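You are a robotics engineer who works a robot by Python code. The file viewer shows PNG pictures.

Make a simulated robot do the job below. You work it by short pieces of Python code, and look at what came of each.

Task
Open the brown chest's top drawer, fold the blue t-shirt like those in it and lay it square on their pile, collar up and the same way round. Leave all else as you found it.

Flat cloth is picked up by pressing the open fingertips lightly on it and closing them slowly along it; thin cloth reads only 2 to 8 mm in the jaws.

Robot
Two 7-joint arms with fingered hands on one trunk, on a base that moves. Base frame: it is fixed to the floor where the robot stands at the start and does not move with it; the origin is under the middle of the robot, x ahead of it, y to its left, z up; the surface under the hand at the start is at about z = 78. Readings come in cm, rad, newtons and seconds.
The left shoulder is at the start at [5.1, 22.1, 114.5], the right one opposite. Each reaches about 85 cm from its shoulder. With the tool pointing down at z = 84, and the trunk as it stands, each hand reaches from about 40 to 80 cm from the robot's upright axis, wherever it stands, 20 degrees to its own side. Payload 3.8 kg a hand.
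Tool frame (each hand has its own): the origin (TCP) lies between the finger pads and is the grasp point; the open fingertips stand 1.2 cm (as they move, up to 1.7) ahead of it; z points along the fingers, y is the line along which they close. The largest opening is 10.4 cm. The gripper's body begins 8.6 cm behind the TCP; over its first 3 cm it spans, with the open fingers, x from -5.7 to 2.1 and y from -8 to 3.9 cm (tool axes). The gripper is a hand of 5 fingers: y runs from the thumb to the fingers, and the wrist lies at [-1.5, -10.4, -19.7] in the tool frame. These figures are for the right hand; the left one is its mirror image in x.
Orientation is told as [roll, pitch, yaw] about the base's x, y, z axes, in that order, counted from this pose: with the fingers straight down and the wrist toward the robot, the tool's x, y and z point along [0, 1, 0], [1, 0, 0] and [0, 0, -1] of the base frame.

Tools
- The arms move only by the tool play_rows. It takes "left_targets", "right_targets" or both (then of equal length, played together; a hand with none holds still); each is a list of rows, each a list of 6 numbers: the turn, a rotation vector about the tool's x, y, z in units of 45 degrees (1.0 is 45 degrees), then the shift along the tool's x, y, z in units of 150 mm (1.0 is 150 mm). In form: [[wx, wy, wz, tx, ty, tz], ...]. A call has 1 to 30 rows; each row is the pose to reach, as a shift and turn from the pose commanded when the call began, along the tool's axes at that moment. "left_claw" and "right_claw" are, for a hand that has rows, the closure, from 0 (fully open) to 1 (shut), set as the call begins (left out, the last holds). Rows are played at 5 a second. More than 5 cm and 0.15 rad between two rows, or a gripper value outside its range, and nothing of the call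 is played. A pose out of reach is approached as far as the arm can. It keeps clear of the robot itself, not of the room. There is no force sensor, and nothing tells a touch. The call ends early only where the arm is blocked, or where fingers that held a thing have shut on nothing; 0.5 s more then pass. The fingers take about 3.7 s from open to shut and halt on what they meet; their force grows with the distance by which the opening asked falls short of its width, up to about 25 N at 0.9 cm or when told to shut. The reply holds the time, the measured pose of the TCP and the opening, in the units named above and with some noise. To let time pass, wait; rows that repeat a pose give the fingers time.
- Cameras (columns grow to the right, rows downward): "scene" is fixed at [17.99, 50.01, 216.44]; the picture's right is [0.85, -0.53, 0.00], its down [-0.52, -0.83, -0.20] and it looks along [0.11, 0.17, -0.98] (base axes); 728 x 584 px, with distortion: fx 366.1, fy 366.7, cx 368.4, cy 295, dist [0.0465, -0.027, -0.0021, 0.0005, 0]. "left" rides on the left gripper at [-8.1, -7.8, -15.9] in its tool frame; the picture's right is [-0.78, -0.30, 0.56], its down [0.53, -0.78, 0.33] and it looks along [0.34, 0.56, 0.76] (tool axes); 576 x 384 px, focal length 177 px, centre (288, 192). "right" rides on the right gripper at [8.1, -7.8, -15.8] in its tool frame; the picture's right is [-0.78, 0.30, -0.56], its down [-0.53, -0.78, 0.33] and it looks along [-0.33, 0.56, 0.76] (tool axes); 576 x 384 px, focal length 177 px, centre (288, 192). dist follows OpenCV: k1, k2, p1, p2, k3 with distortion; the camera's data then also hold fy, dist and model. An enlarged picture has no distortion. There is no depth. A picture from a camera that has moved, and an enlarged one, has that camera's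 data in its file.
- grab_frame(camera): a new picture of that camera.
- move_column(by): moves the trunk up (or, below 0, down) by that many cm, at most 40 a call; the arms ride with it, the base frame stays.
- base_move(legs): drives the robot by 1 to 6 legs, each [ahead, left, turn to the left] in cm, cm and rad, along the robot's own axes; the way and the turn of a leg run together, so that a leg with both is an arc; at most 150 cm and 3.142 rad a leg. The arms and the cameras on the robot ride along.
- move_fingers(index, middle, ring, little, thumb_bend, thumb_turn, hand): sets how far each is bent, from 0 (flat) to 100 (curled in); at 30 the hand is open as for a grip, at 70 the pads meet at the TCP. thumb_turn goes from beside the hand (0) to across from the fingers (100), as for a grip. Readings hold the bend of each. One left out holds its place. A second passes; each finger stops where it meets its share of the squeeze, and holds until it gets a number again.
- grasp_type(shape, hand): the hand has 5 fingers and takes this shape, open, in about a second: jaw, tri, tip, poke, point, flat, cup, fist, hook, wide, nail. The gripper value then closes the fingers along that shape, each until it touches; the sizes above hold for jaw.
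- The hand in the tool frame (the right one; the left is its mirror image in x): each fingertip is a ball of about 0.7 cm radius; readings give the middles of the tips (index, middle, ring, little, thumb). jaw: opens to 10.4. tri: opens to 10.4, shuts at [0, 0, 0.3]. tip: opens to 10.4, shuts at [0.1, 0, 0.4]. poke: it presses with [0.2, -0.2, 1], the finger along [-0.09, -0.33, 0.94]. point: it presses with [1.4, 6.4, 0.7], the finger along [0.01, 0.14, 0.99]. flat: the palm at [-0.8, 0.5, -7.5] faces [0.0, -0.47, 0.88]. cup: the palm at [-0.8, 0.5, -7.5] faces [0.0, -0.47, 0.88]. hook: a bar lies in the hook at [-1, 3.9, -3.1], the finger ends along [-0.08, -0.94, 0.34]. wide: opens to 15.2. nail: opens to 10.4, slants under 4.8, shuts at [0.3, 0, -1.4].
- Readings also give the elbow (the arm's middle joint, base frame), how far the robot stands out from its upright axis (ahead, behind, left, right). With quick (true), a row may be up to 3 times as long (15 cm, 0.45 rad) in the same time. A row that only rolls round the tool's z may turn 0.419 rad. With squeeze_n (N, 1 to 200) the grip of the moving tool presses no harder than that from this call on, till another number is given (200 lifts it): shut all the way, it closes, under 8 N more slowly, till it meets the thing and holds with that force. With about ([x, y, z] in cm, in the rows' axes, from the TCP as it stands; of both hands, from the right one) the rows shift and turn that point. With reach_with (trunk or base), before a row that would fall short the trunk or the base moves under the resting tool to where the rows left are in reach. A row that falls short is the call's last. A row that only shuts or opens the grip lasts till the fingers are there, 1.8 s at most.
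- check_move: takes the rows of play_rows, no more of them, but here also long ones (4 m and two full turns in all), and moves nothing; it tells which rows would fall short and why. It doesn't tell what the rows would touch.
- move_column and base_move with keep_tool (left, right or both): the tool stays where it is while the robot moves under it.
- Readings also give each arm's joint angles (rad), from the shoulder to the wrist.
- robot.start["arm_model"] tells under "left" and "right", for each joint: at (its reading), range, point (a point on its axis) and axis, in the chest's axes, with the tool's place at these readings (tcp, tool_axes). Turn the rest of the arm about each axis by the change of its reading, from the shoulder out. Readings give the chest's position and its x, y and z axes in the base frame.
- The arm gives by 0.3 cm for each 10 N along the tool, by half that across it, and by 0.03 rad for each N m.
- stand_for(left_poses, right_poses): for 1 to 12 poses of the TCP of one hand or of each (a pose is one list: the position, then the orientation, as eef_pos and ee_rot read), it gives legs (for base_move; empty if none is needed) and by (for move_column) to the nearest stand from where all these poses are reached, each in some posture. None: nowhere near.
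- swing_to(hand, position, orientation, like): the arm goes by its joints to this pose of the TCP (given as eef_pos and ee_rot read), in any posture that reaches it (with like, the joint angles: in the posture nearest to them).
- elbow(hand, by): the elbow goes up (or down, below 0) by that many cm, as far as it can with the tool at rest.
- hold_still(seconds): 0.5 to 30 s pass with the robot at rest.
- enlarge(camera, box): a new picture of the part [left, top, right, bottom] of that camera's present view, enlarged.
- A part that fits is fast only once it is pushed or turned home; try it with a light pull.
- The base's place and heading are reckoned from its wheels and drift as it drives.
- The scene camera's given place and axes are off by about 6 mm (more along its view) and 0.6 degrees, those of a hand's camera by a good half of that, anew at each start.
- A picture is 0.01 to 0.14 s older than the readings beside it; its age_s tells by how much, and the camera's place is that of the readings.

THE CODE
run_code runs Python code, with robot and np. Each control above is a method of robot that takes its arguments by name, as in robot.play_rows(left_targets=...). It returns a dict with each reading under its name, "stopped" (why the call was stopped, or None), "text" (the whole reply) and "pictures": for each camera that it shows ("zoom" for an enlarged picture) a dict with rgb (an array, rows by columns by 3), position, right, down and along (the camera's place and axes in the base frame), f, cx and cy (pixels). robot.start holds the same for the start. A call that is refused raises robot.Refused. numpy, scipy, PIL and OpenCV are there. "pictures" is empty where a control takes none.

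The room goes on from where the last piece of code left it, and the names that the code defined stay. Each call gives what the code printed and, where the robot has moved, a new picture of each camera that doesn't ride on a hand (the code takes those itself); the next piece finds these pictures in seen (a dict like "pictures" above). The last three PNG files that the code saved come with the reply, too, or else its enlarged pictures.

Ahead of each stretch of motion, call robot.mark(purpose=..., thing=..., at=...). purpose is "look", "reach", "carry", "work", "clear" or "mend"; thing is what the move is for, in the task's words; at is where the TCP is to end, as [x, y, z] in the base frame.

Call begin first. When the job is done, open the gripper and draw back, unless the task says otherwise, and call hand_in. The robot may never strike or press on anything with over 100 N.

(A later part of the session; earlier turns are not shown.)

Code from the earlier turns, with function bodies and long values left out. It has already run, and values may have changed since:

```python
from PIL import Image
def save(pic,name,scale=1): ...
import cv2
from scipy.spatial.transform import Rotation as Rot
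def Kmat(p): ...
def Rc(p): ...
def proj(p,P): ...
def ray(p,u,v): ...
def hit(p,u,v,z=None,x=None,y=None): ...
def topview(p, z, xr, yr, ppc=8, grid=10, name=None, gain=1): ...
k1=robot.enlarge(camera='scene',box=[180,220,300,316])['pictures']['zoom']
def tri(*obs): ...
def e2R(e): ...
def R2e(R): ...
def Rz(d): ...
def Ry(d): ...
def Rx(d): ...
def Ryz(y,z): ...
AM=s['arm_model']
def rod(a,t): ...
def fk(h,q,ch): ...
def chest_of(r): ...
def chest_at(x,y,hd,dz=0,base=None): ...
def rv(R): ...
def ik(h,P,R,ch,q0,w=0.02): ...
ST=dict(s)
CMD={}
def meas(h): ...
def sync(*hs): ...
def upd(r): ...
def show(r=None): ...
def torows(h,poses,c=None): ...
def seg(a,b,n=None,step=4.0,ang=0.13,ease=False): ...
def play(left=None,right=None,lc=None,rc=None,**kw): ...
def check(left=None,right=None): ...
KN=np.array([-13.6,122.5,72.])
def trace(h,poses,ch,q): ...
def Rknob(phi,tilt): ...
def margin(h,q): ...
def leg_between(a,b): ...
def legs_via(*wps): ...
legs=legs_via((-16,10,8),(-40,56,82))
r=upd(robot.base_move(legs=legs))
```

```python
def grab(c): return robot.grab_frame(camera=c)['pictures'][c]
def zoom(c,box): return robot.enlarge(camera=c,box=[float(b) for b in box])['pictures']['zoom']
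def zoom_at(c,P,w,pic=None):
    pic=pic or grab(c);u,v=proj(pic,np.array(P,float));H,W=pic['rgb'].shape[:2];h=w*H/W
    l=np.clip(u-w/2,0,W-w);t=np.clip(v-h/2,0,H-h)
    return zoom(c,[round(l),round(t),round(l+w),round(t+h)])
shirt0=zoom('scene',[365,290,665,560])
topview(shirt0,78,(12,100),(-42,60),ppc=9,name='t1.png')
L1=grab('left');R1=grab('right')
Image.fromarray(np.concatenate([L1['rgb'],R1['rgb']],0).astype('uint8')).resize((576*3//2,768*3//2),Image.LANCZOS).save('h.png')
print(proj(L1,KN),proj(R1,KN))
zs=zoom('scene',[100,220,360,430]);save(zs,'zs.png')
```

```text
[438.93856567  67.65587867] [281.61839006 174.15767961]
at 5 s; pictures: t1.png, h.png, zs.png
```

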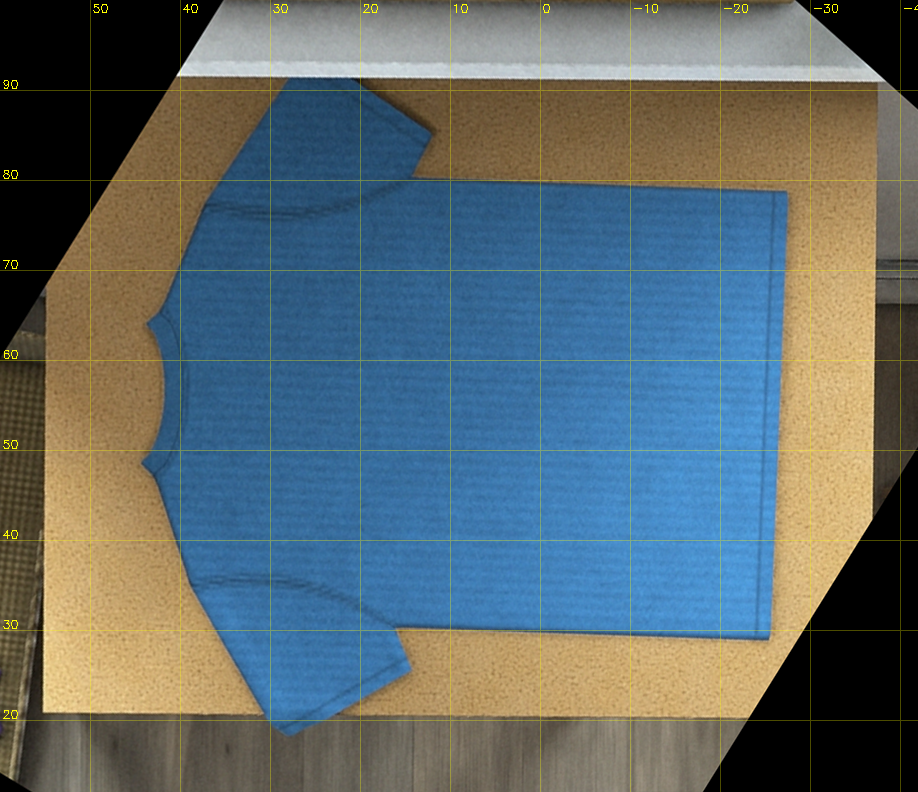

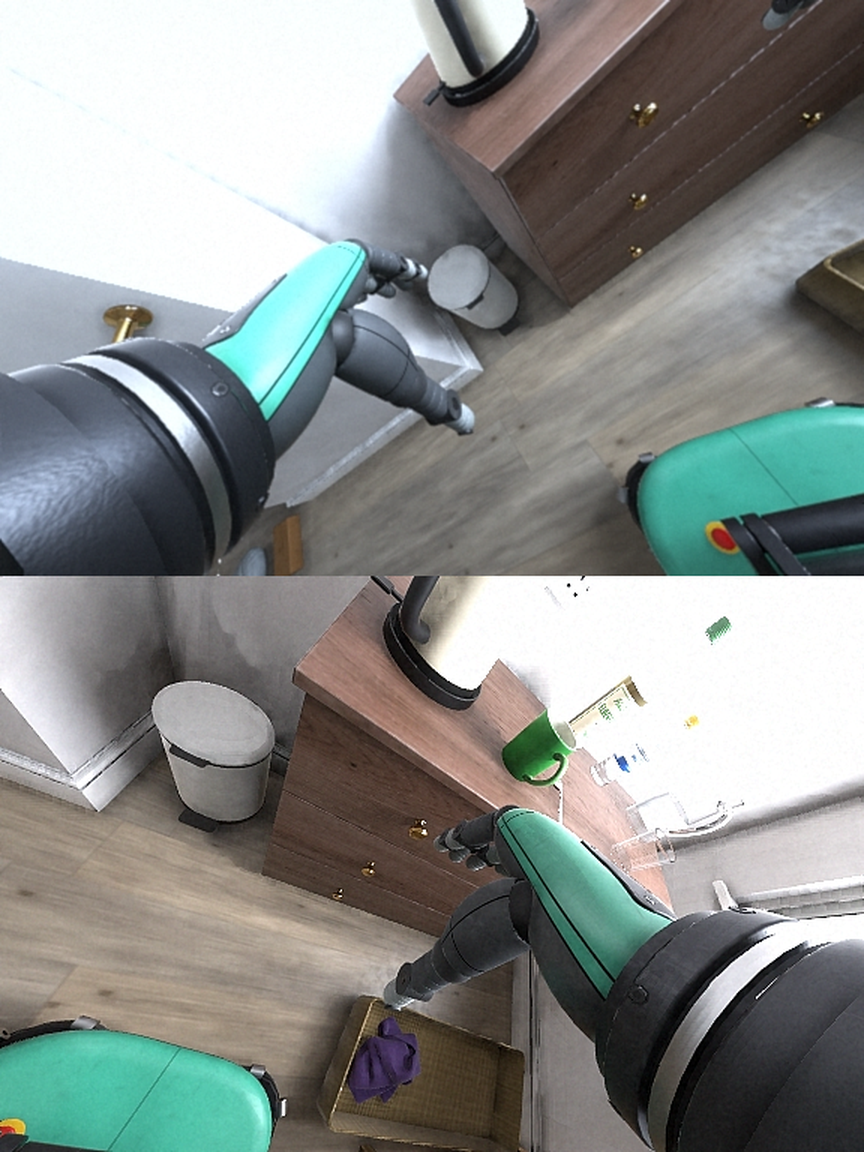

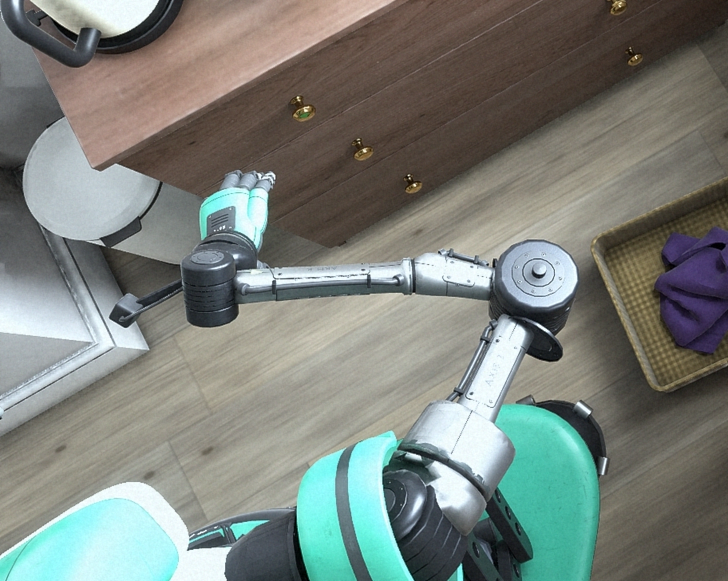

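```python
a=zoom('left',[393,52,465,100]);b=zoom('right',[243,145,315,193])
Image.fromarray(np.concatenate([a['rgb'],b['rgb']],0).astype('uint8')).save('h.png');print(a['rgb'].shape)
```

```text
(384, 576, 3)
at 5 s; pictures: h.png
```

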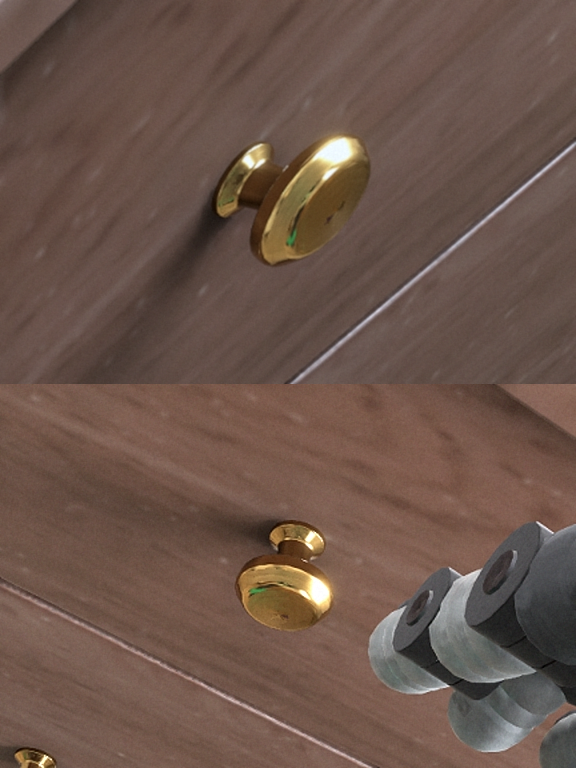

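```python
print('head',tri((a,311,200),(b,284,591-384)))
print('face',tri((a,328,210),(b,279,607-384)))
print('foot',tri((a,243,180),(b,297,540-384)))
print('head w scene',tri((a,311,200),(b,284,591-384),(k1,177,245)))
H=tri((a,311,200),(b,284,591-384))[0]
print('dia',np.linalg.norm(H-b['position'])*97/b['f'])
for nm,(ul,ur) in dict(topcorner=((497,172),(294,670-576)),bottom=((569,305),(263,873-576))).items():
    print(nm,tri((L1,ul[0]/1.5,ul[1]/1.5),(R1,ur[0]/1.5,ur[1]/1.5)))
print('mid knob',tri((L1,640/1.5,201/1.5),(R1,368/1.5,(870-576)/1.5)))
```

```text
head (array([-14.12, 123.88,  70.02]), array([0.55, 0.55]))
face (array([-14.03, 123.39,  69.71]), array([0.54, 0.54]))
foot (array([-14.05, 126.3 ,  69.94]), array([0.59, 0.59]))
head w scene (array([-14.21, 123.52,  70.15]), array([0.38, 0.75, 0.46]))
dia 3.52665444628871
topcorner (array([-39.32, 123.22,  85.59]), array([0.59, 0.59]))
bottom (array([-38.49, 128.48,   2.93]), array([0.42, 0.42]))
mid knob (array([-15.05, 123.41,  47.31]), array([0.59, 0.59]))
at 5 s; pictures: none, as the robot has not moved
```

```python
Rk=Rz(3)@Rknob(0,43)
G=np.array([-14.1,124.1,70.3])
pre=G-6.5*Rk[:,2]
ps=seg(CMD['right'],(pre,Rk),ang=0.135)
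full=ps+seg((pre,Rk),(G,Rk))+seg((G,Rk),(G-[0,33,0],Rk),n=8)
print(len(ps),len(full));print(check(right=full))
o=trace('right',full,chest_of(ST),ST['right_joint angles'])
for i in (len(ps)+1,-1): print(o[i][0].round(2),o[i][1],o[i][2])
```

```text
12 22
every row is in reach
right fingertips at the last pose, as now bent (base frame): [[-8.3, 92.0, 70.6], [-8.2, 90.9, 69.3], [-8.1, 89.5, 68.3], [-8.2, 87.1, 68.5], [-20.0, 90.9, 70.2]]
[ 0.91  0.05 -0.98  0.73 -0.4  -1.05  2.66] 0.0022212608863579775 5.7446472537443025e-05
[ 0.17  0.77 -1.1   2.07 -0.63 -1.58  2.87] 0.0002877338919995536 1.1796583138804385e-05
at 5 s; pictures: scene
```

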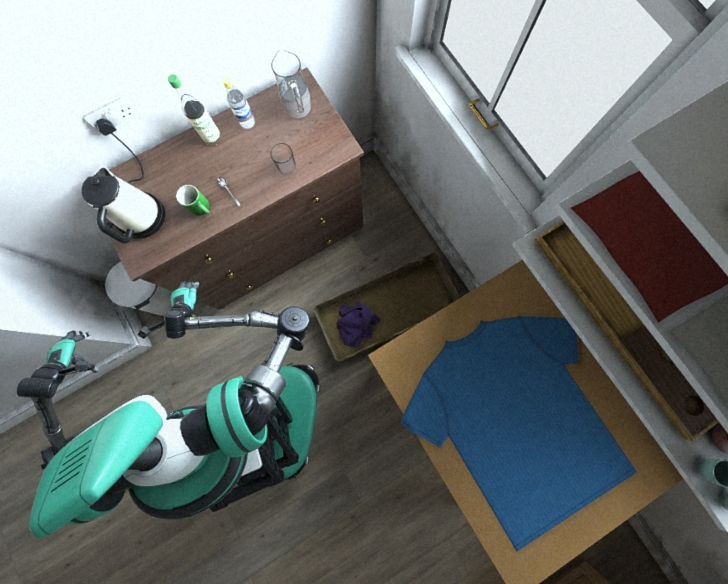

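```python
robot.mark(purpose='reach',thing="brown chest's top drawer knob",at=list(G))
r=play(right=ps,rc=0.35);show();print(ST['right_fingertips'])
R2=grab('right');b2=zoom_at('right',H,108,R2)
def tips(h):
    p,R=meas(h);return np.array(ST[h+'_fingertips'])@R.T+p
def mark_pts(pic,pts,col=(255,0,0),im=None):
    im=np.ascontiguousarray(pic['rgb'].astype('uint8')).copy() if im is None else im
    for u,v in proj(pic,np.array(pts,float).reshape(-1,3)):
        if np.isfinite(u): cv2.drawMarker(im,(int(round(u)),int(round(v))),col,cv2.MARKER_CROSS,9,1)
    return im
Image.fromarray(np.concatenate([mark_pts(R2,list(tips('right'))+[H]),mark_pts(b2,list(tips('right'))+[H])],0)).save('h.png')
```

```text
t 8.1 stopped None base [-39.1, 56.82, 1.393] trunk [-22.3, 23.3]
  left [-54.73, 102.38, 97.43] [0.0, 0.007, 1.398] w 10.38 err [ 0.06 -0.01  0.02] elbow [-76.69, 78.51, 94.0] q [0.459, 0.696, -0.058, 2.44, 0.67, -1.906, 0.585]
  right [-13.8, 119.41, 74.77] [0.82, 0.007, 0.049] w 6.69 err [0.05 0.06 0.04] elbow [-8.1, 74.68, 92.11] q [0.766, 0.264, -0.935, 1.257, -0.349, -1.297, 2.545]
[[0.72, 4.03, 0.45], [-1.15, 4.18, 0.41], [-2.67, 4.2, 0.0], [-4.3, 4.27, -1.33], [0.0, -4.17, 0.31]]
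at 8 s; pictures: scene, h.png
```

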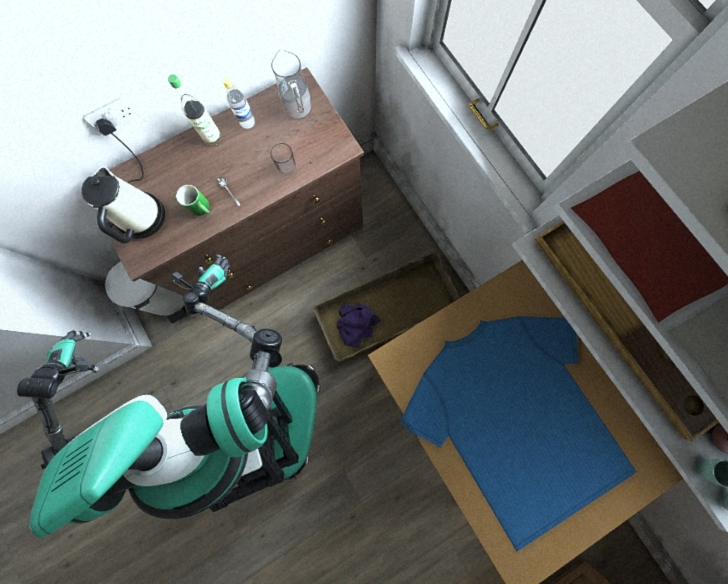

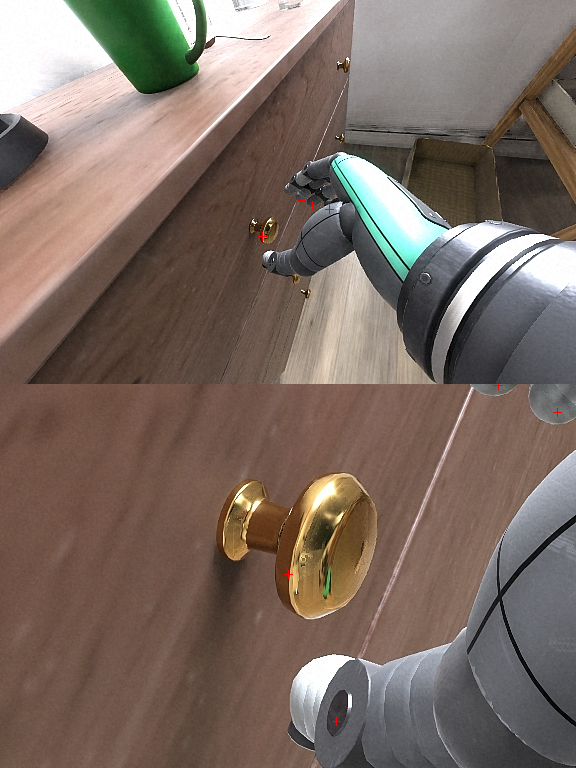

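```python
f2=zoom('right',[225,160,387,268+0])
im=mark_pts(f2,list(tips('right'))+[H])
Image.fromarray(im).resize((1152,768),Image.LANCZOS).save('h.png')
print(proj(f2,tips('right'))*2,f2['f'])
print('head',tri((b,284,591-384),(b2,322,546-384)))
print('foot',tri((b,297,540-384),(b2,240,520-384)))
print('head',tri((a,311,200),(b,284,591-384),(b2,322,546-384)))
```

```text
[[456.66155138 236.14185703]
 [542.84128022 285.34721334]
 [621.73680419 322.0047253 ]
 [741.66415044 345.24790887]
 [327.23605418 734.40714713]] 630.9
head (array([-15.07, 121.55,  73.82]), array([0.47, 0.47]))
foot (array([-15.02, 123.64,  73.88]), array([0.5, 0.5]))
head (array([-13.59, 123.95,  69.63]), array([0.54, 0.77, 0.73]))
at 8 s; pictures: h.png
```

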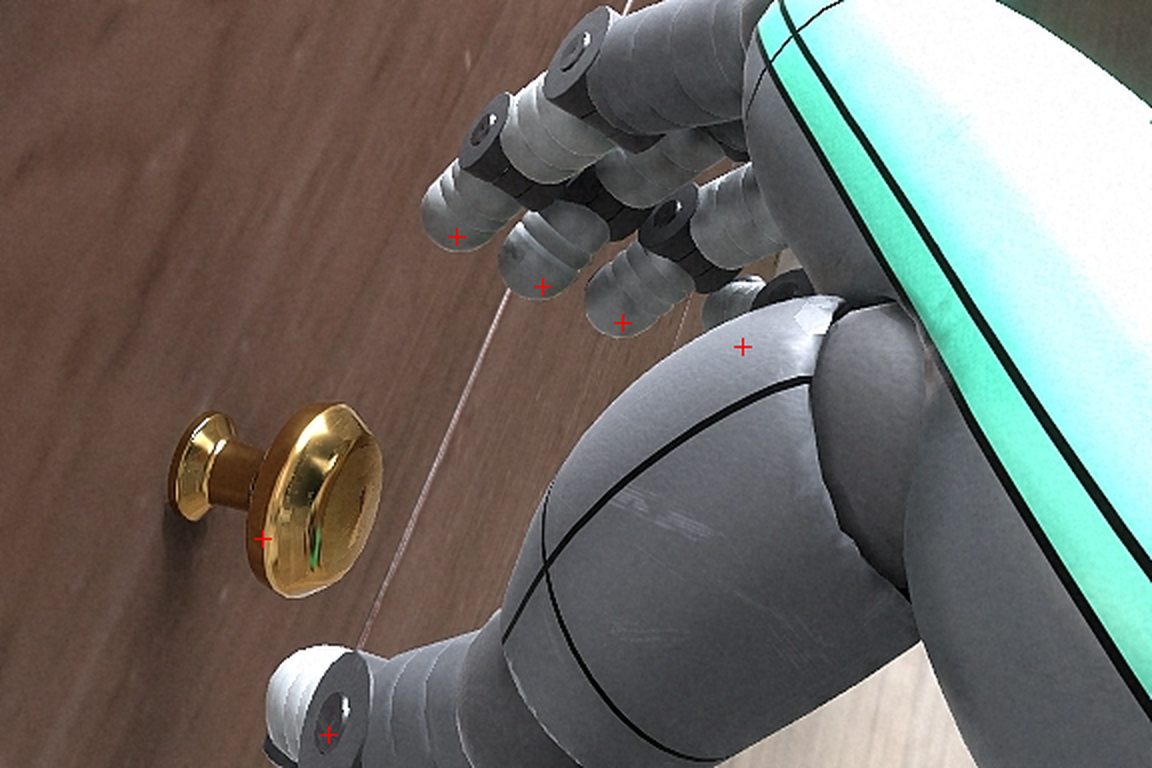

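```python
def corr(p,t=(0,0,0),w=(0,0,0)):
    q=dict(p);R=Rc(p);q['position']=np.asarray(p['position'])+R.T@np.array(t,float)
    R2_=Rot.from_rotvec(w).as_matrix().T@R
    q['right'],q['down'],q['along']=R2_;return q
for t,w in [((0,.38,0),(0,0,0)),((0,.25,0),(-.006,0,0)),((0,.5,0),(.006,0,0))]:
    cb=corr(b,t,w);cb2=corr(b2,t,w);cf=corr(f2,t,w)
    print(proj(cf,tips('right')[[0,1,2,4]]).round(0).ravel()*2)
    for o in ([(cb,284,591-384),(cf,313/2,500/2)],[(cb,284,591-384),(cf,313/2,500/2),(a,311,200)],[(cb,284,591-384),(cf,313/2,500/2),(a,311,200),(k1,177,245)]):
        X,e=tri(*o);print('  ',X,e,'dia',(((X-cb['position'])@cb['along'])*97/cb['f']).round(2),(((X-cf['position'])@cf['along'])*99/cf['f']).round(2))
    print('  foot',tri((cb,297,540-384),(cf,200/2,466/2),(a,243,180)))
```

```text
[456. 214. 542. 264. 622. 300. 328. 706.]
   [-15.02 121.49  73.38] [0.24 0.24] dia 3.22 3.18
   [-13.72 123.69  69.68] [0.57 0.57 0.43] dia 3.52 3.86
   [-14.03 123.24  70.23] [0.58 0.53 0.52 0.24] dia 3.47 3.74
  foot (array([-13.3 , 126.66,  68.97]), array([0.6 , 0.46, 0.39]))
[456. 214. 542. 264. 622. 300. 328. 708.]
   [-14.74 121.79  72.76] [0.2 0.2] dia 3.27 3.3
   [-13.56 123.81  69.38] [0.49 0.51 0.38] dia 3.54 3.92
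   [-14.   123.23  70.17] [0.48 0.49 0.51 0.21] dia 3.47 3.76
  foot (array([-13.13, 126.81,  68.65]), array([0.51, 0.39, 0.31]))
[456. 214. 542. 264. 622. 302. 326. 706.]
   [-15.31 121.17  74.03] [0.28 0.28] dia 3.17 3.06
   [-13.89 123.55  70.01] [0.64 0.63 0.5 ] dia 3.5 3.79
   [-14.06 123.25  70.3 ] [0.69 0.58 0.54 0.27] dia 3.47 3.73
  foot (array([-13.48, 126.49,  69.32]), array([0.69, 0.54, 0.47]))
at 8 s; pictures: none, as the robot has not moved
```

```python
sc=zoom_at('scene',meas('right')[0],100)
im=mark_pts(sc,list(tips('right'))+[H])
Image.fromarray(im).resize((1092,int(im.shape[0]*1.5)),Image.LANCZOS).save('h.png')
print(proj(sc,tips('right'))*1.5)
a2=zoom_at('left',meas('right')[0],120);im=mark_pts(a2,list(tips('right'))+[H])
Image.fromarray(im).resize((1152,768),Image.LANCZOS).save('h2.png');print(proj(a2,tips('right'))*2)
```

```text
[[623.76608744 355.84198078]
 [659.2819767  392.51559078]
 [686.47219958 427.25044823]
 [719.23656417 472.7208963 ]
 [441.24692202 493.9598641 ]]
[[699.9400141  210.05148879]
 [757.4013492  272.07416932]
 [816.79446997 317.08007951]
 [927.43992062 343.32173604]
 [399.00026666 544.67442614]]
at 8 s; pictures: h.png, h2.png
```

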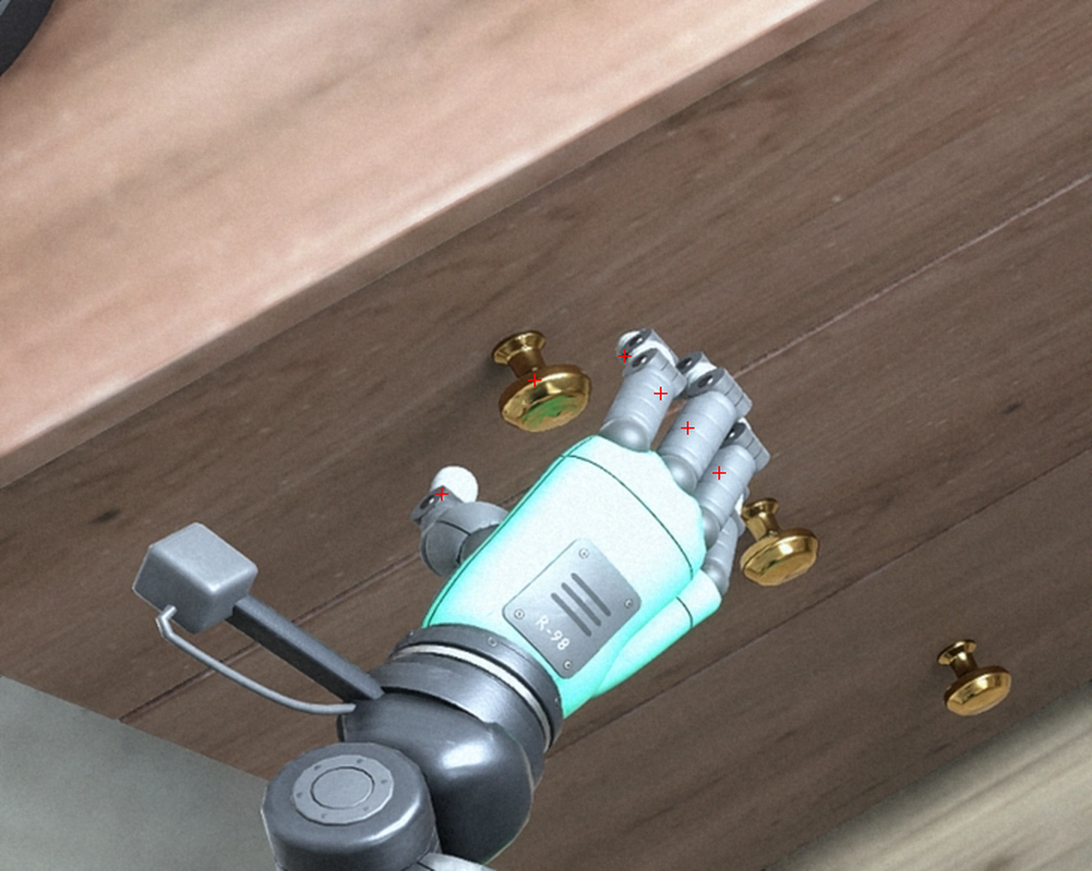

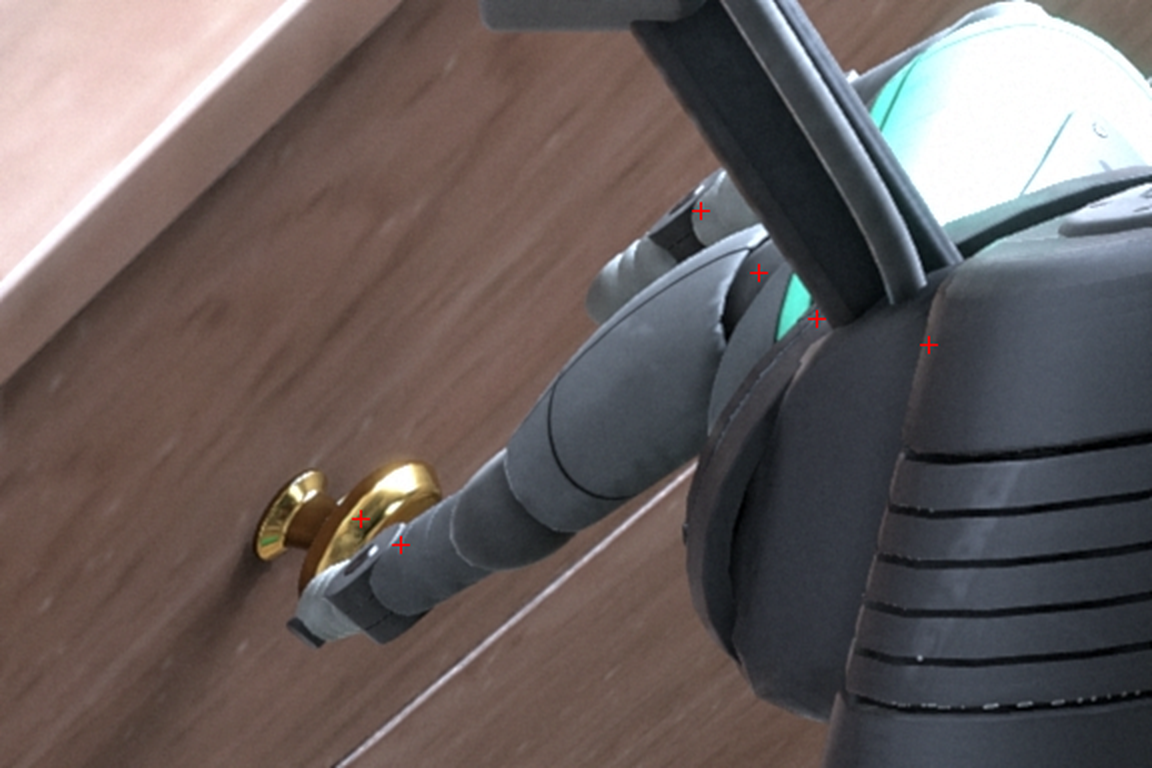

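```python
cf=corr(f2,(0,.38,0))
print(tri((cf,313/2,500/2),(sc,531/1.5,404.5/1.5)))
print(tri((cf,313/2,500/2),(sc,531/1.5,404.5/1.5),(a2,442/2,465/2)))
print('foot',tri((cf,200/2,466/2),(sc,(519-14)/1.5,(347+8.5)/1.5)))
print('foot',tri((cf,200/2,466/2),(sc,(519-14)/1.5,(347+8.5)/1.5),(a2,(290+72)/2,(515-67)/2)))
print(hit(a2,327/2,612/2,z=tips('right')[4][2]),hit(sc,457/1.5,485/1.5,z=tips('right')[4][2]),tips('right')[4])
```

```text
(array([-14.24, 122.11,  71.95]), array([0.03, 0.03]))
(array([-14.21, 121.94,  72.23]), array([0.14, 0.04, 0.1 ]))
foot (array([-14.2 , 124.35,  72.03]), array([0.08, 0.08]))
foot (array([-14.16, 124.19,  72.13]), array([0.19, 0.02, 0.21]))
[-19.84028473 119.38001525  74.58770637] [-17.3429543  119.44003761  74.58770637] [-17.97747317 119.43206741  74.58770637]
at 8 s; pictures: none, as the robot has not moved
```

```python
Rk=Rz(1)@Rknob(0,43);G=np.array([-14.2,122.45,72.3])
robot.mark(purpose='reach',thing="brown chest's top drawer knob",at=list(G))
r=play(right=seg(CMD['right'],(G,Rk),n=4))
r=play(right=[(G,Rk)]*6,rc=1.0);show();print(ST['right_fingertips'],ST['right_bend'])
f3=zoom('right',[215,160,377,268]);sc=zoom_at('scene',meas('right')[0],90)
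save(f3,'h.png',1.5);save(sc,'h2.png')
```

```text
t 12.2 stopped None base [-39.11, 56.82, 1.393] trunk [-22.3, 23.3]
  left [-54.75, 102.38, 97.42] [-0.002, 0.007, 1.398] w 10.38 err [ 0.04 -0.01  0.01] elbow [-76.7, 78.51, 94.0] q [0.459, 0.696, -0.058, 2.438, 0.67, -1.904, 0.585]
  right [-14.29, 122.53, 72.34] [0.824, 0.002, 0.021] w 2.13 err [-0.09  0.08  0.04] elbow [-11.9, 77.49, 93.32] q [0.852, 0.117, -0.942, 0.946, -0.396, -1.183, 2.616]
[[0.65, 1.33, 0.26], [-1.14, 2.27, 0.34], [-2.72, 1.3, -0.03], [-4.3, 1.45, -1.15], [0.03, -2.03, 0.17]] [66.0, 59.0, 66.0, 66.0, 59.0, 100.0]
at 12 s; pictures: scene, h.png, h2.png
```

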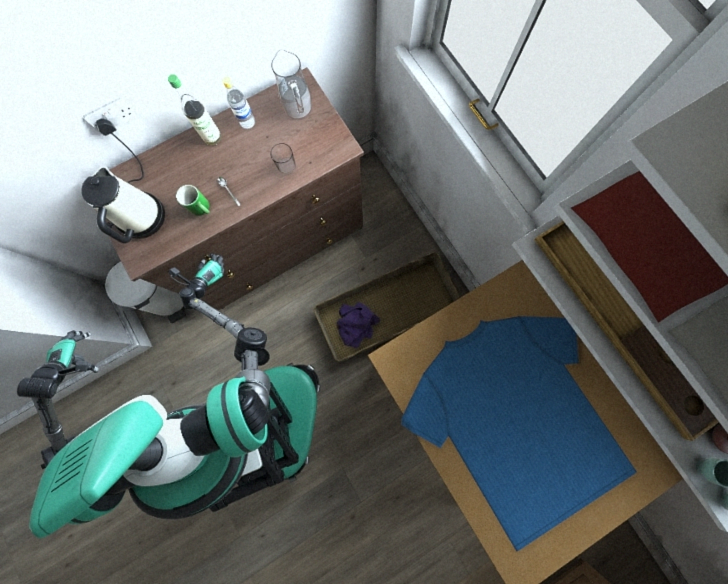

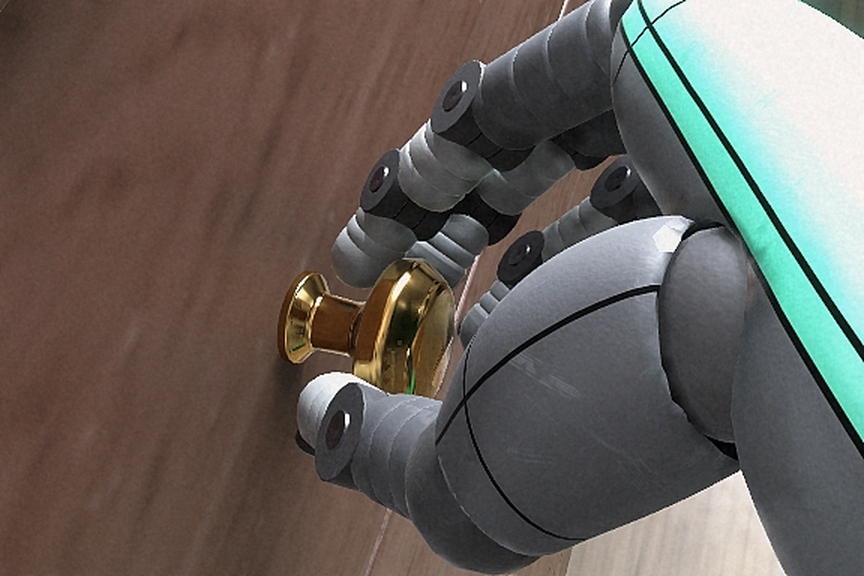

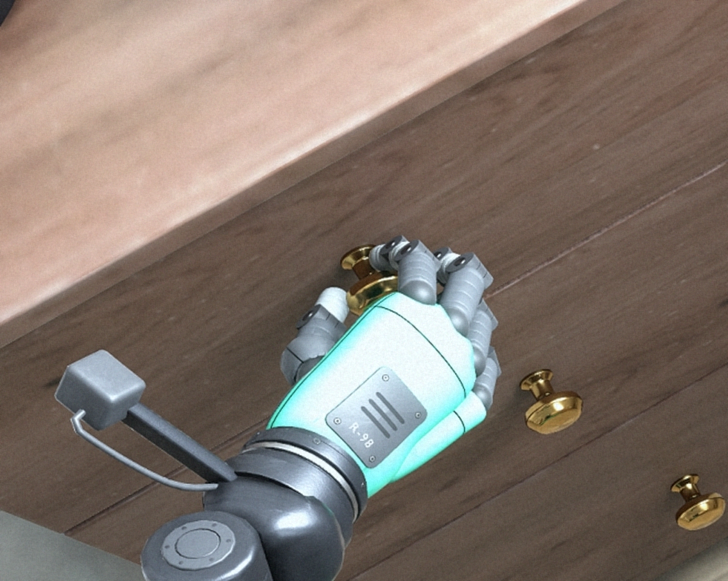

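```python
far=hit(corr(R2,(0,.38,0)),344,66,z=72.05);print('far knob',far)
ang=np.degrees(np.arctan2(far[1]-122.05,far[0]+14.2));print(ang)
ang=float(np.clip(ang,-1,1))*0.5
DIR=Rz(ang)@np.array([0,-1.,0])
ds=[0.5,1.5,3,5,7.2,9.4,11.6,13.8,16,18,20,21.7,23,24]
robot.mark(purpose='work',thing="brown chest's top drawer",at=list(G+DIR*24))
r=play(right=[(G+DIR*d,Rk) for d in ds]);show();print(ST['right_fingertips'])
zd=zoom('scene',[130,150,400,366]);save(zd,'h.png')
```

```text
far knob [ 37.1114916  121.58430706  72.05      ]
-0.519990873930582
t 15.4 stopped None base [-39.11, 56.81, 1.393] trunk [-22.3, 23.3]
  left [-54.79, 102.37, 97.4] [-0.002, 0.007, 1.398] w 10.38 err [ 0.   -0.02 -0.01] elbow [-76.7, 78.51, 94.0] q [0.457, 0.696, -0.058, 2.438, 0.668, -1.904, 0.585]
  right [-14.75, 98.58, 72.45] [0.822, 0.005, 0.028] w 2.07 err [-0.44  0.13  0.15] elbow [-0.98, 60.39, 89.81] q [0.298, 0.616, -1.005, 1.953, -0.538, -1.574, 2.721]
[[0.65, 1.33, 0.26], [-1.12, 2.09, 0.3], [-2.62, 1.19, -0.04], [-4.3, 1.45, -1.15], [0.03, -2.03, 0.17]]
at 15 s; pictures: scene, h.png
```

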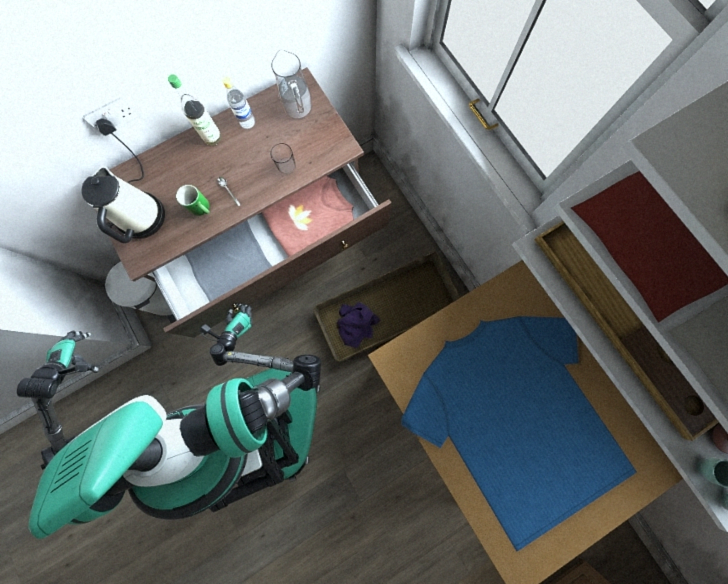

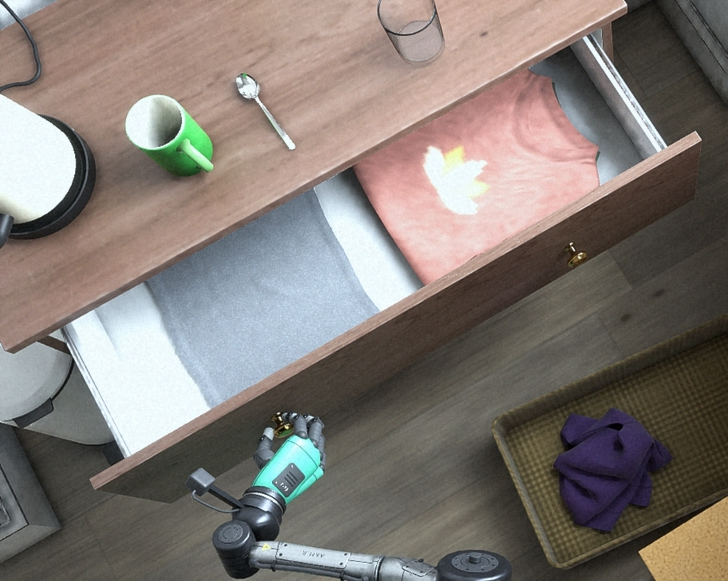

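```python
DIR=Rz(-1.4)@np.array([0,-1.,0])
robot.mark(purpose='work',thing="brown chest's top drawer",at=list(G+DIR*32))
for ds in ([25,26.3,27.6,28.7,29.6],[30.4,31.2,32]):
    r=play(right=[(G+DIR*d,Rk) for d in ds])
    err=meas('right')[0]-CMD['right'][0];print(ds[-1],err.round(2),ST['right_grip_width'],ST['right_ee_rot'])
    if r['stopped'] or err[1]>0.35: break
show()
zd=zoom('scene',[130,150,420,382]);save(zd,'h.png')
```

```text
29.6 [-0.07  0.13  0.12] 2.1 [0.82, 0.0, 0.024]
32 [-0.06  0.06  0.07] 2.13 [0.82, 0.0, 0.024]
t 17.8 stopped None base [-39.1, 56.81, 1.393] trunk [-22.3, 23.3]
  left [-54.73, 102.36, 97.41] [-0.002, 0.007, 1.398] w 10.38 err [ 0.06 -0.03  0.  ] elbow [-76.7, 78.51, 94.0] q [0.457, 0.696, -0.058, 2.438, 0.668, -1.904, 0.585]
  right [-15.04, 90.52, 72.37] [0.82, 0.0, 0.024] w 2.13 err [-0.06  0.06  0.07] elbow [-0.69, 53.39, 90.19] q [0.016, 0.677, -0.941, 2.131, -0.724, -1.593, 2.74]
at 18 s; pictures: scene, h.png
```

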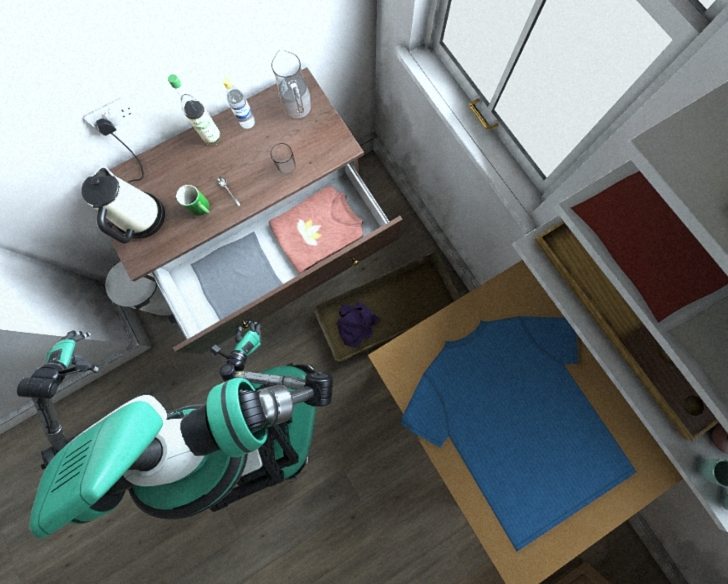

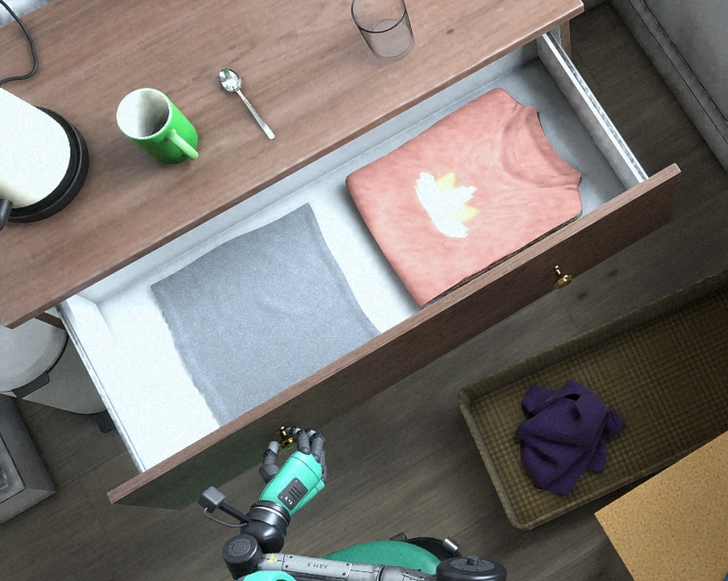

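```python
pile0=zoom('scene',[255,170,395,282]);save(pile0,'p0.png',1.5)
L3=grab('left');R3=grab('right')
Image.fromarray(np.concatenate([L3['rgb'],R3['rgb']],0).astype('uint8')).resize((576*3//2,768*3//2),Image.LANCZOS).save('h.png')
topview(zd,68,(-45,70),(85,135),ppc=9,name='t1.png')
print(proj(L3,[33,108,68]),proj(R3,[33,108,68]))
```

```text
[ 837.68064437 -156.56722412] [286.83944393  83.69442252]
at 18 s; pictures: p0.png, h.png, t1.png
```

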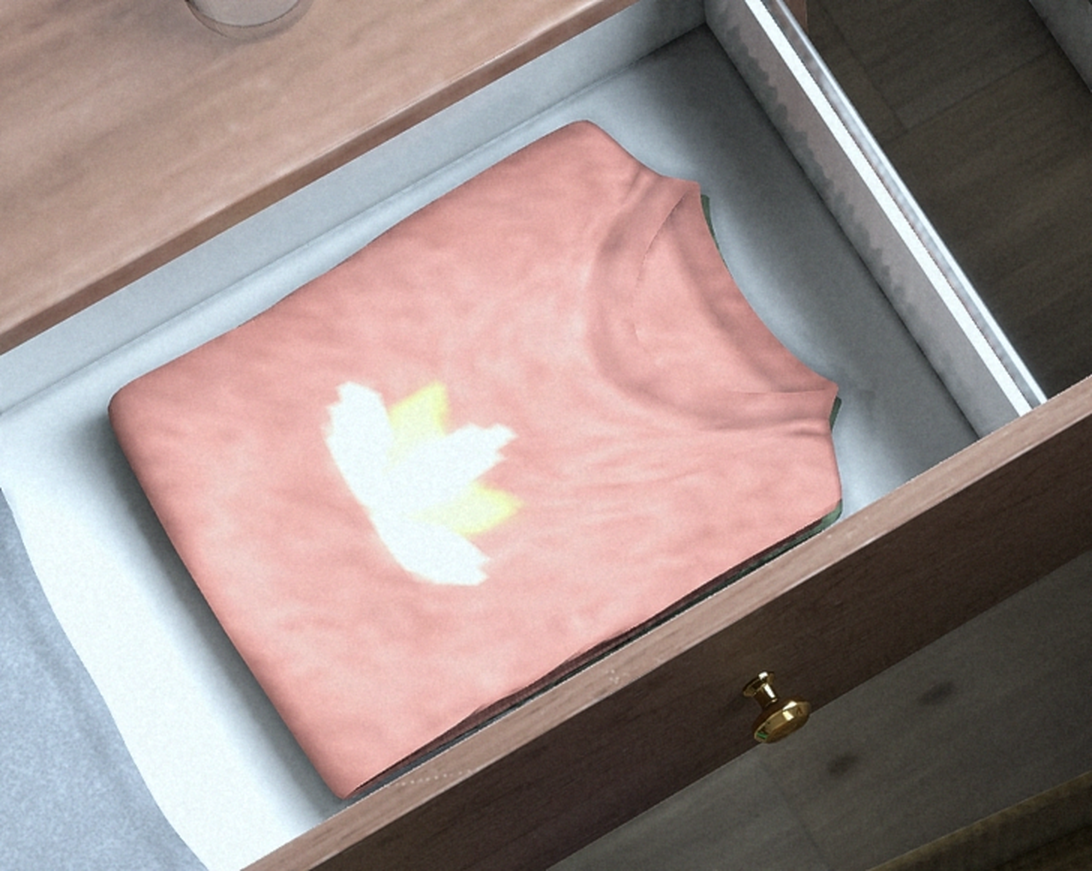

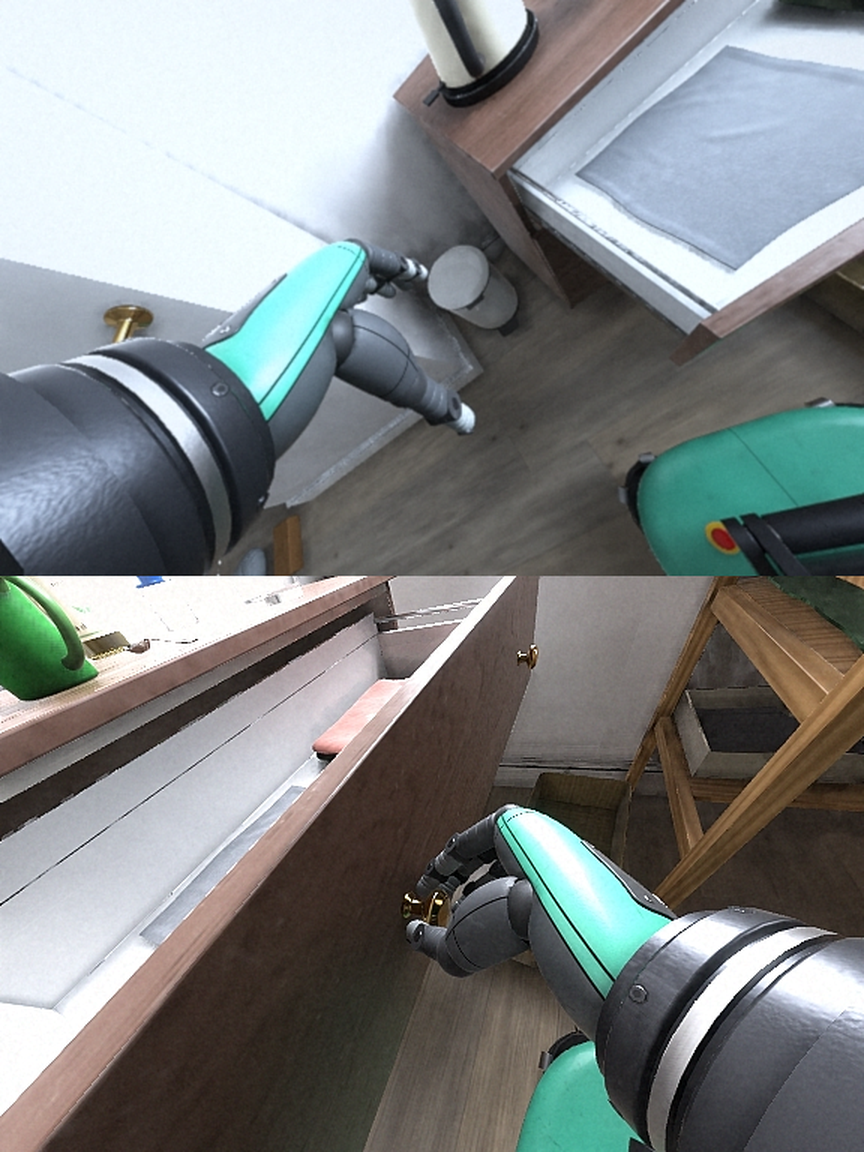

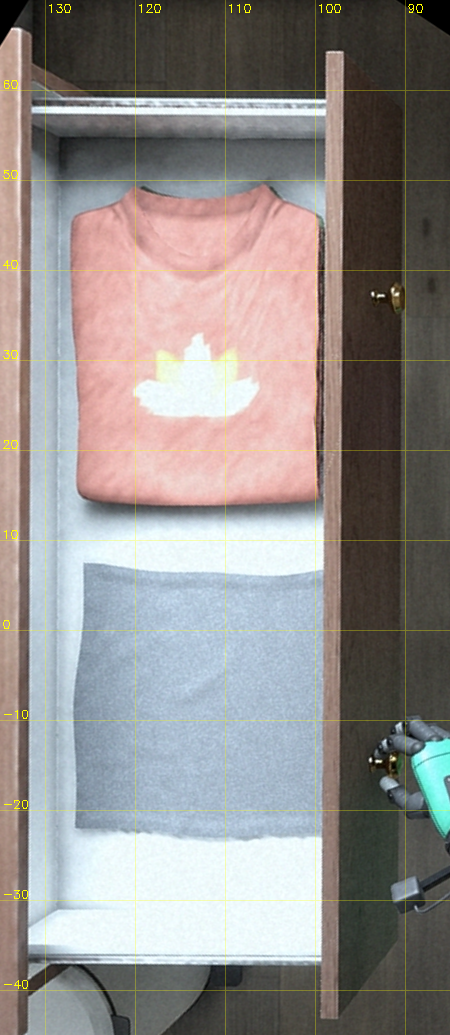

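```python
zp=zoom('right',[190,40,298,130-18+12]);save(zp,'h.png',1.5);print(zp['rgb'].shape)
zl2=zoom('left',[468,0,576,72]);save(zl2,'h2.png')
print(check(right=[(G+DIR*d,Rk) for d in (34,36,38,40,42)]))
```

```text
(384, 576, 3)
every row is in reach
right fingertips at the last pose, as now bent (base frame): [[-13.8, 81.1, 72.6], [-13.0, 80.0, 71.3], [-14.0, 78.6, 70.4], [-13.8, 76.7, 70.0], [-17.1, 80.6, 72.2]]
at 18 s; pictures: scene, h.png, h2.png
```

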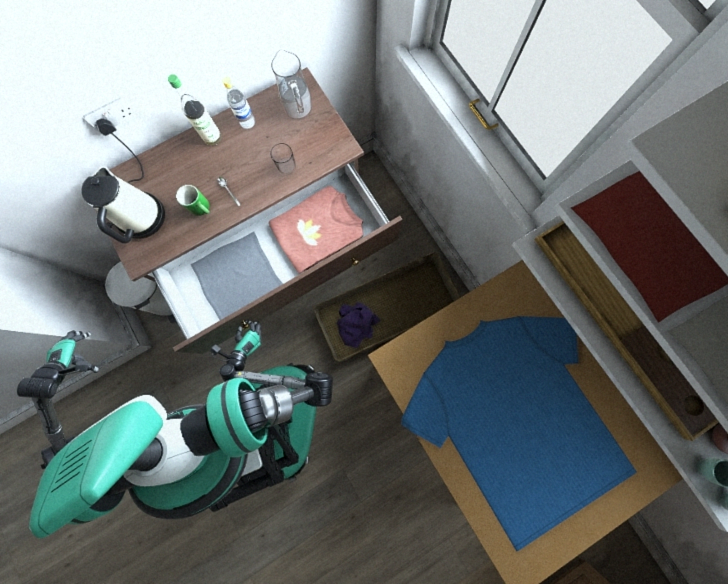

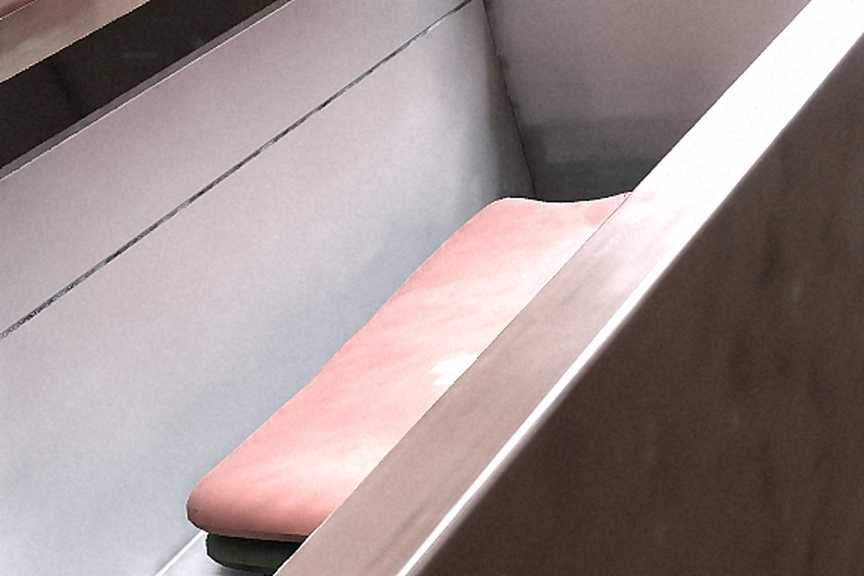

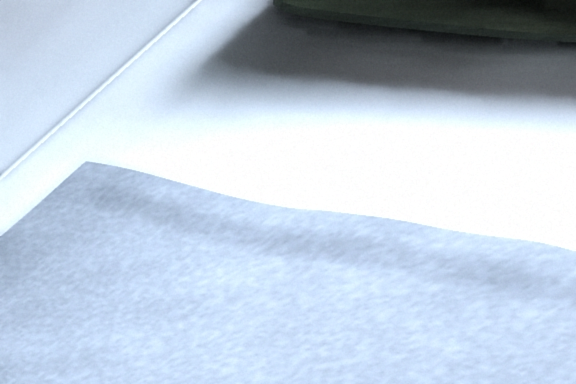

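```python
czp=corr(zp,(0,.38,0))
print('fold corner back',tri((czp,195/1.5,497/1.5),(pile0,115/1.5,398/1.5)))
print('shoulder corner back',tri((czp,500/1.5,199/1.5),(pile0,582/1.5,122/1.5)))
print('grey corner',tri((corr(R3,(0,.38,0)),291/1.5,(787-576)/1.5),(zd,308,204)))
print('drawer front top corner',[hit(zd,*uv,y=92.4).round(1) for uv in [(681,173),(112,503)]])
robot.mark(purpose='work',thing="brown chest's top drawer",at=list(G+DIR*40))
OUT=32
for ds in ([32.7,33.5,34.2],[35,35.6,36.2],[37,37.6,38.2],[39,39.6,40.2]):
    r=play(right=[(G+DIR*d,Rk) for d in ds])
    err=meas('right')[0]-CMD['right'][0];print(ds[-1],err.round(2),ST['right_grip_width'],ST['right_ee_rot'])
    OUT=ds[-1]
    if r['stopped'] or err[1]>0.3 or abs(ST['right_grip_width']-2.1)>0.3: break
show()
zd2=zoom('scene',[130,150,420,382]);save(zd2,'h.png')
```

```text
fold corner back (array([ 15.41, 125.9 ,  68.29]), array([0.05, 0.05]))
shoulder corner back (array([ 45.68, 126.  ,  68.81]), array([0.3, 0.3]))
grey corner (array([  6.91, 127.24,  64.82]), array([0.26, 0.26]))
drawer front top corner [array([60. , 92.4, 81.3]), array([-36.5,  92.4,  83.9])]
34.2 [-0.07  0.13  0.09] 2.13 [0.82, 0.0, 0.024]
36.2 [-0.13  1.49  0.24] 1.62 [0.836, 0.002, 0.035]
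t 20.0 stopped None base [-39.1, 56.85, 1.393] trunk [-22.3, 23.3]
  left [-54.78, 102.66, 97.27] [-0.002, 0.009, 1.398] w 10.38 err [ 0.01  0.27 -0.14] elbow [-76.7, 78.51, 94.0] q [0.459, 0.696, -0.058, 2.438, 0.67, -1.904, 0.585]
  right [-15.21, 87.75, 72.54] [0.836, 0.002, 0.035] w 1.62 err [-0.13  1.49  0.24] elbow [-0.59, 50.38, 91.01] q [-0.115, 0.702, -0.909, 2.189, -0.82, -1.567, 2.768]
at 20 s; pictures: scene, h.png
```

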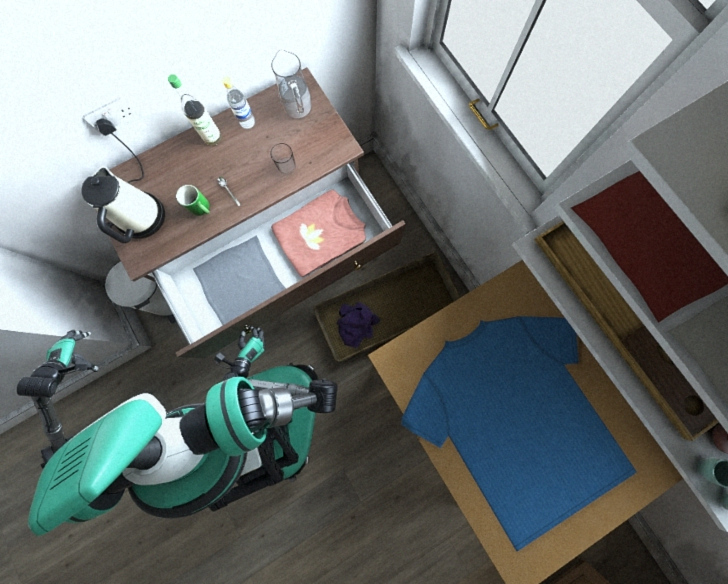

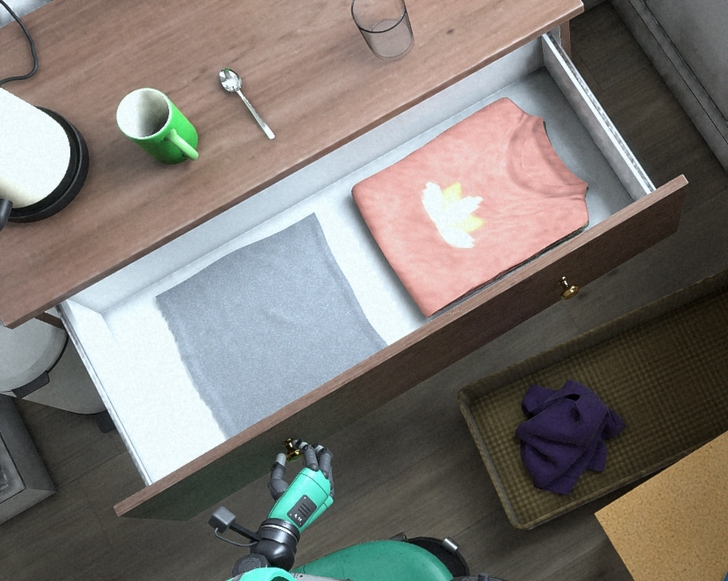

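```python
Pe=G+DIR*34.5
up=Pe-7*Rk[:,2]+np.array([1.0,0,1.5])
robot.mark(purpose='clear',thing="brown chest's top drawer knob",at=list(up))
r=play(right=[(Pe,Rk)]*1)
r=play(right=[(Pe,Rk)]*5+seg((Pe,Rk),(up,Rk),n=4),rc=0.3);show()
zd2=zoom('scene',[130,150,420,382]);save(zd2,'h.png')
pile1=zoom('scene',[255,170,395,282]);save(pile1,'p1.png',1.5)
R4=grab('right');save(R4,'r4.png',1.5)
```

```text
t 24.1 stopped None base [-39.3, 56.74, 1.393] trunk [-22.3, 23.3]
  left [-54.72, 102.34, 97.45] [-0.002, 0.005, 1.398] w 10.38 err [ 0.07 -0.05  0.04] elbow [-76.71, 78.42, 94.01] q [0.454, 0.696, -0.058, 2.438, 0.668, -1.901, 0.585]
  right [-13.88, 82.83, 78.65] [0.82, 0.0, 0.021] w 7.41 err [ 0.07 -0.01  0.08] elbow [0.68, 45.61, 94.11] q [-0.356, 0.785, -0.784, 2.463, -0.892, -1.628, 2.674]
at 24 s; pictures: scene, h.png, p1.png, r4.png
```

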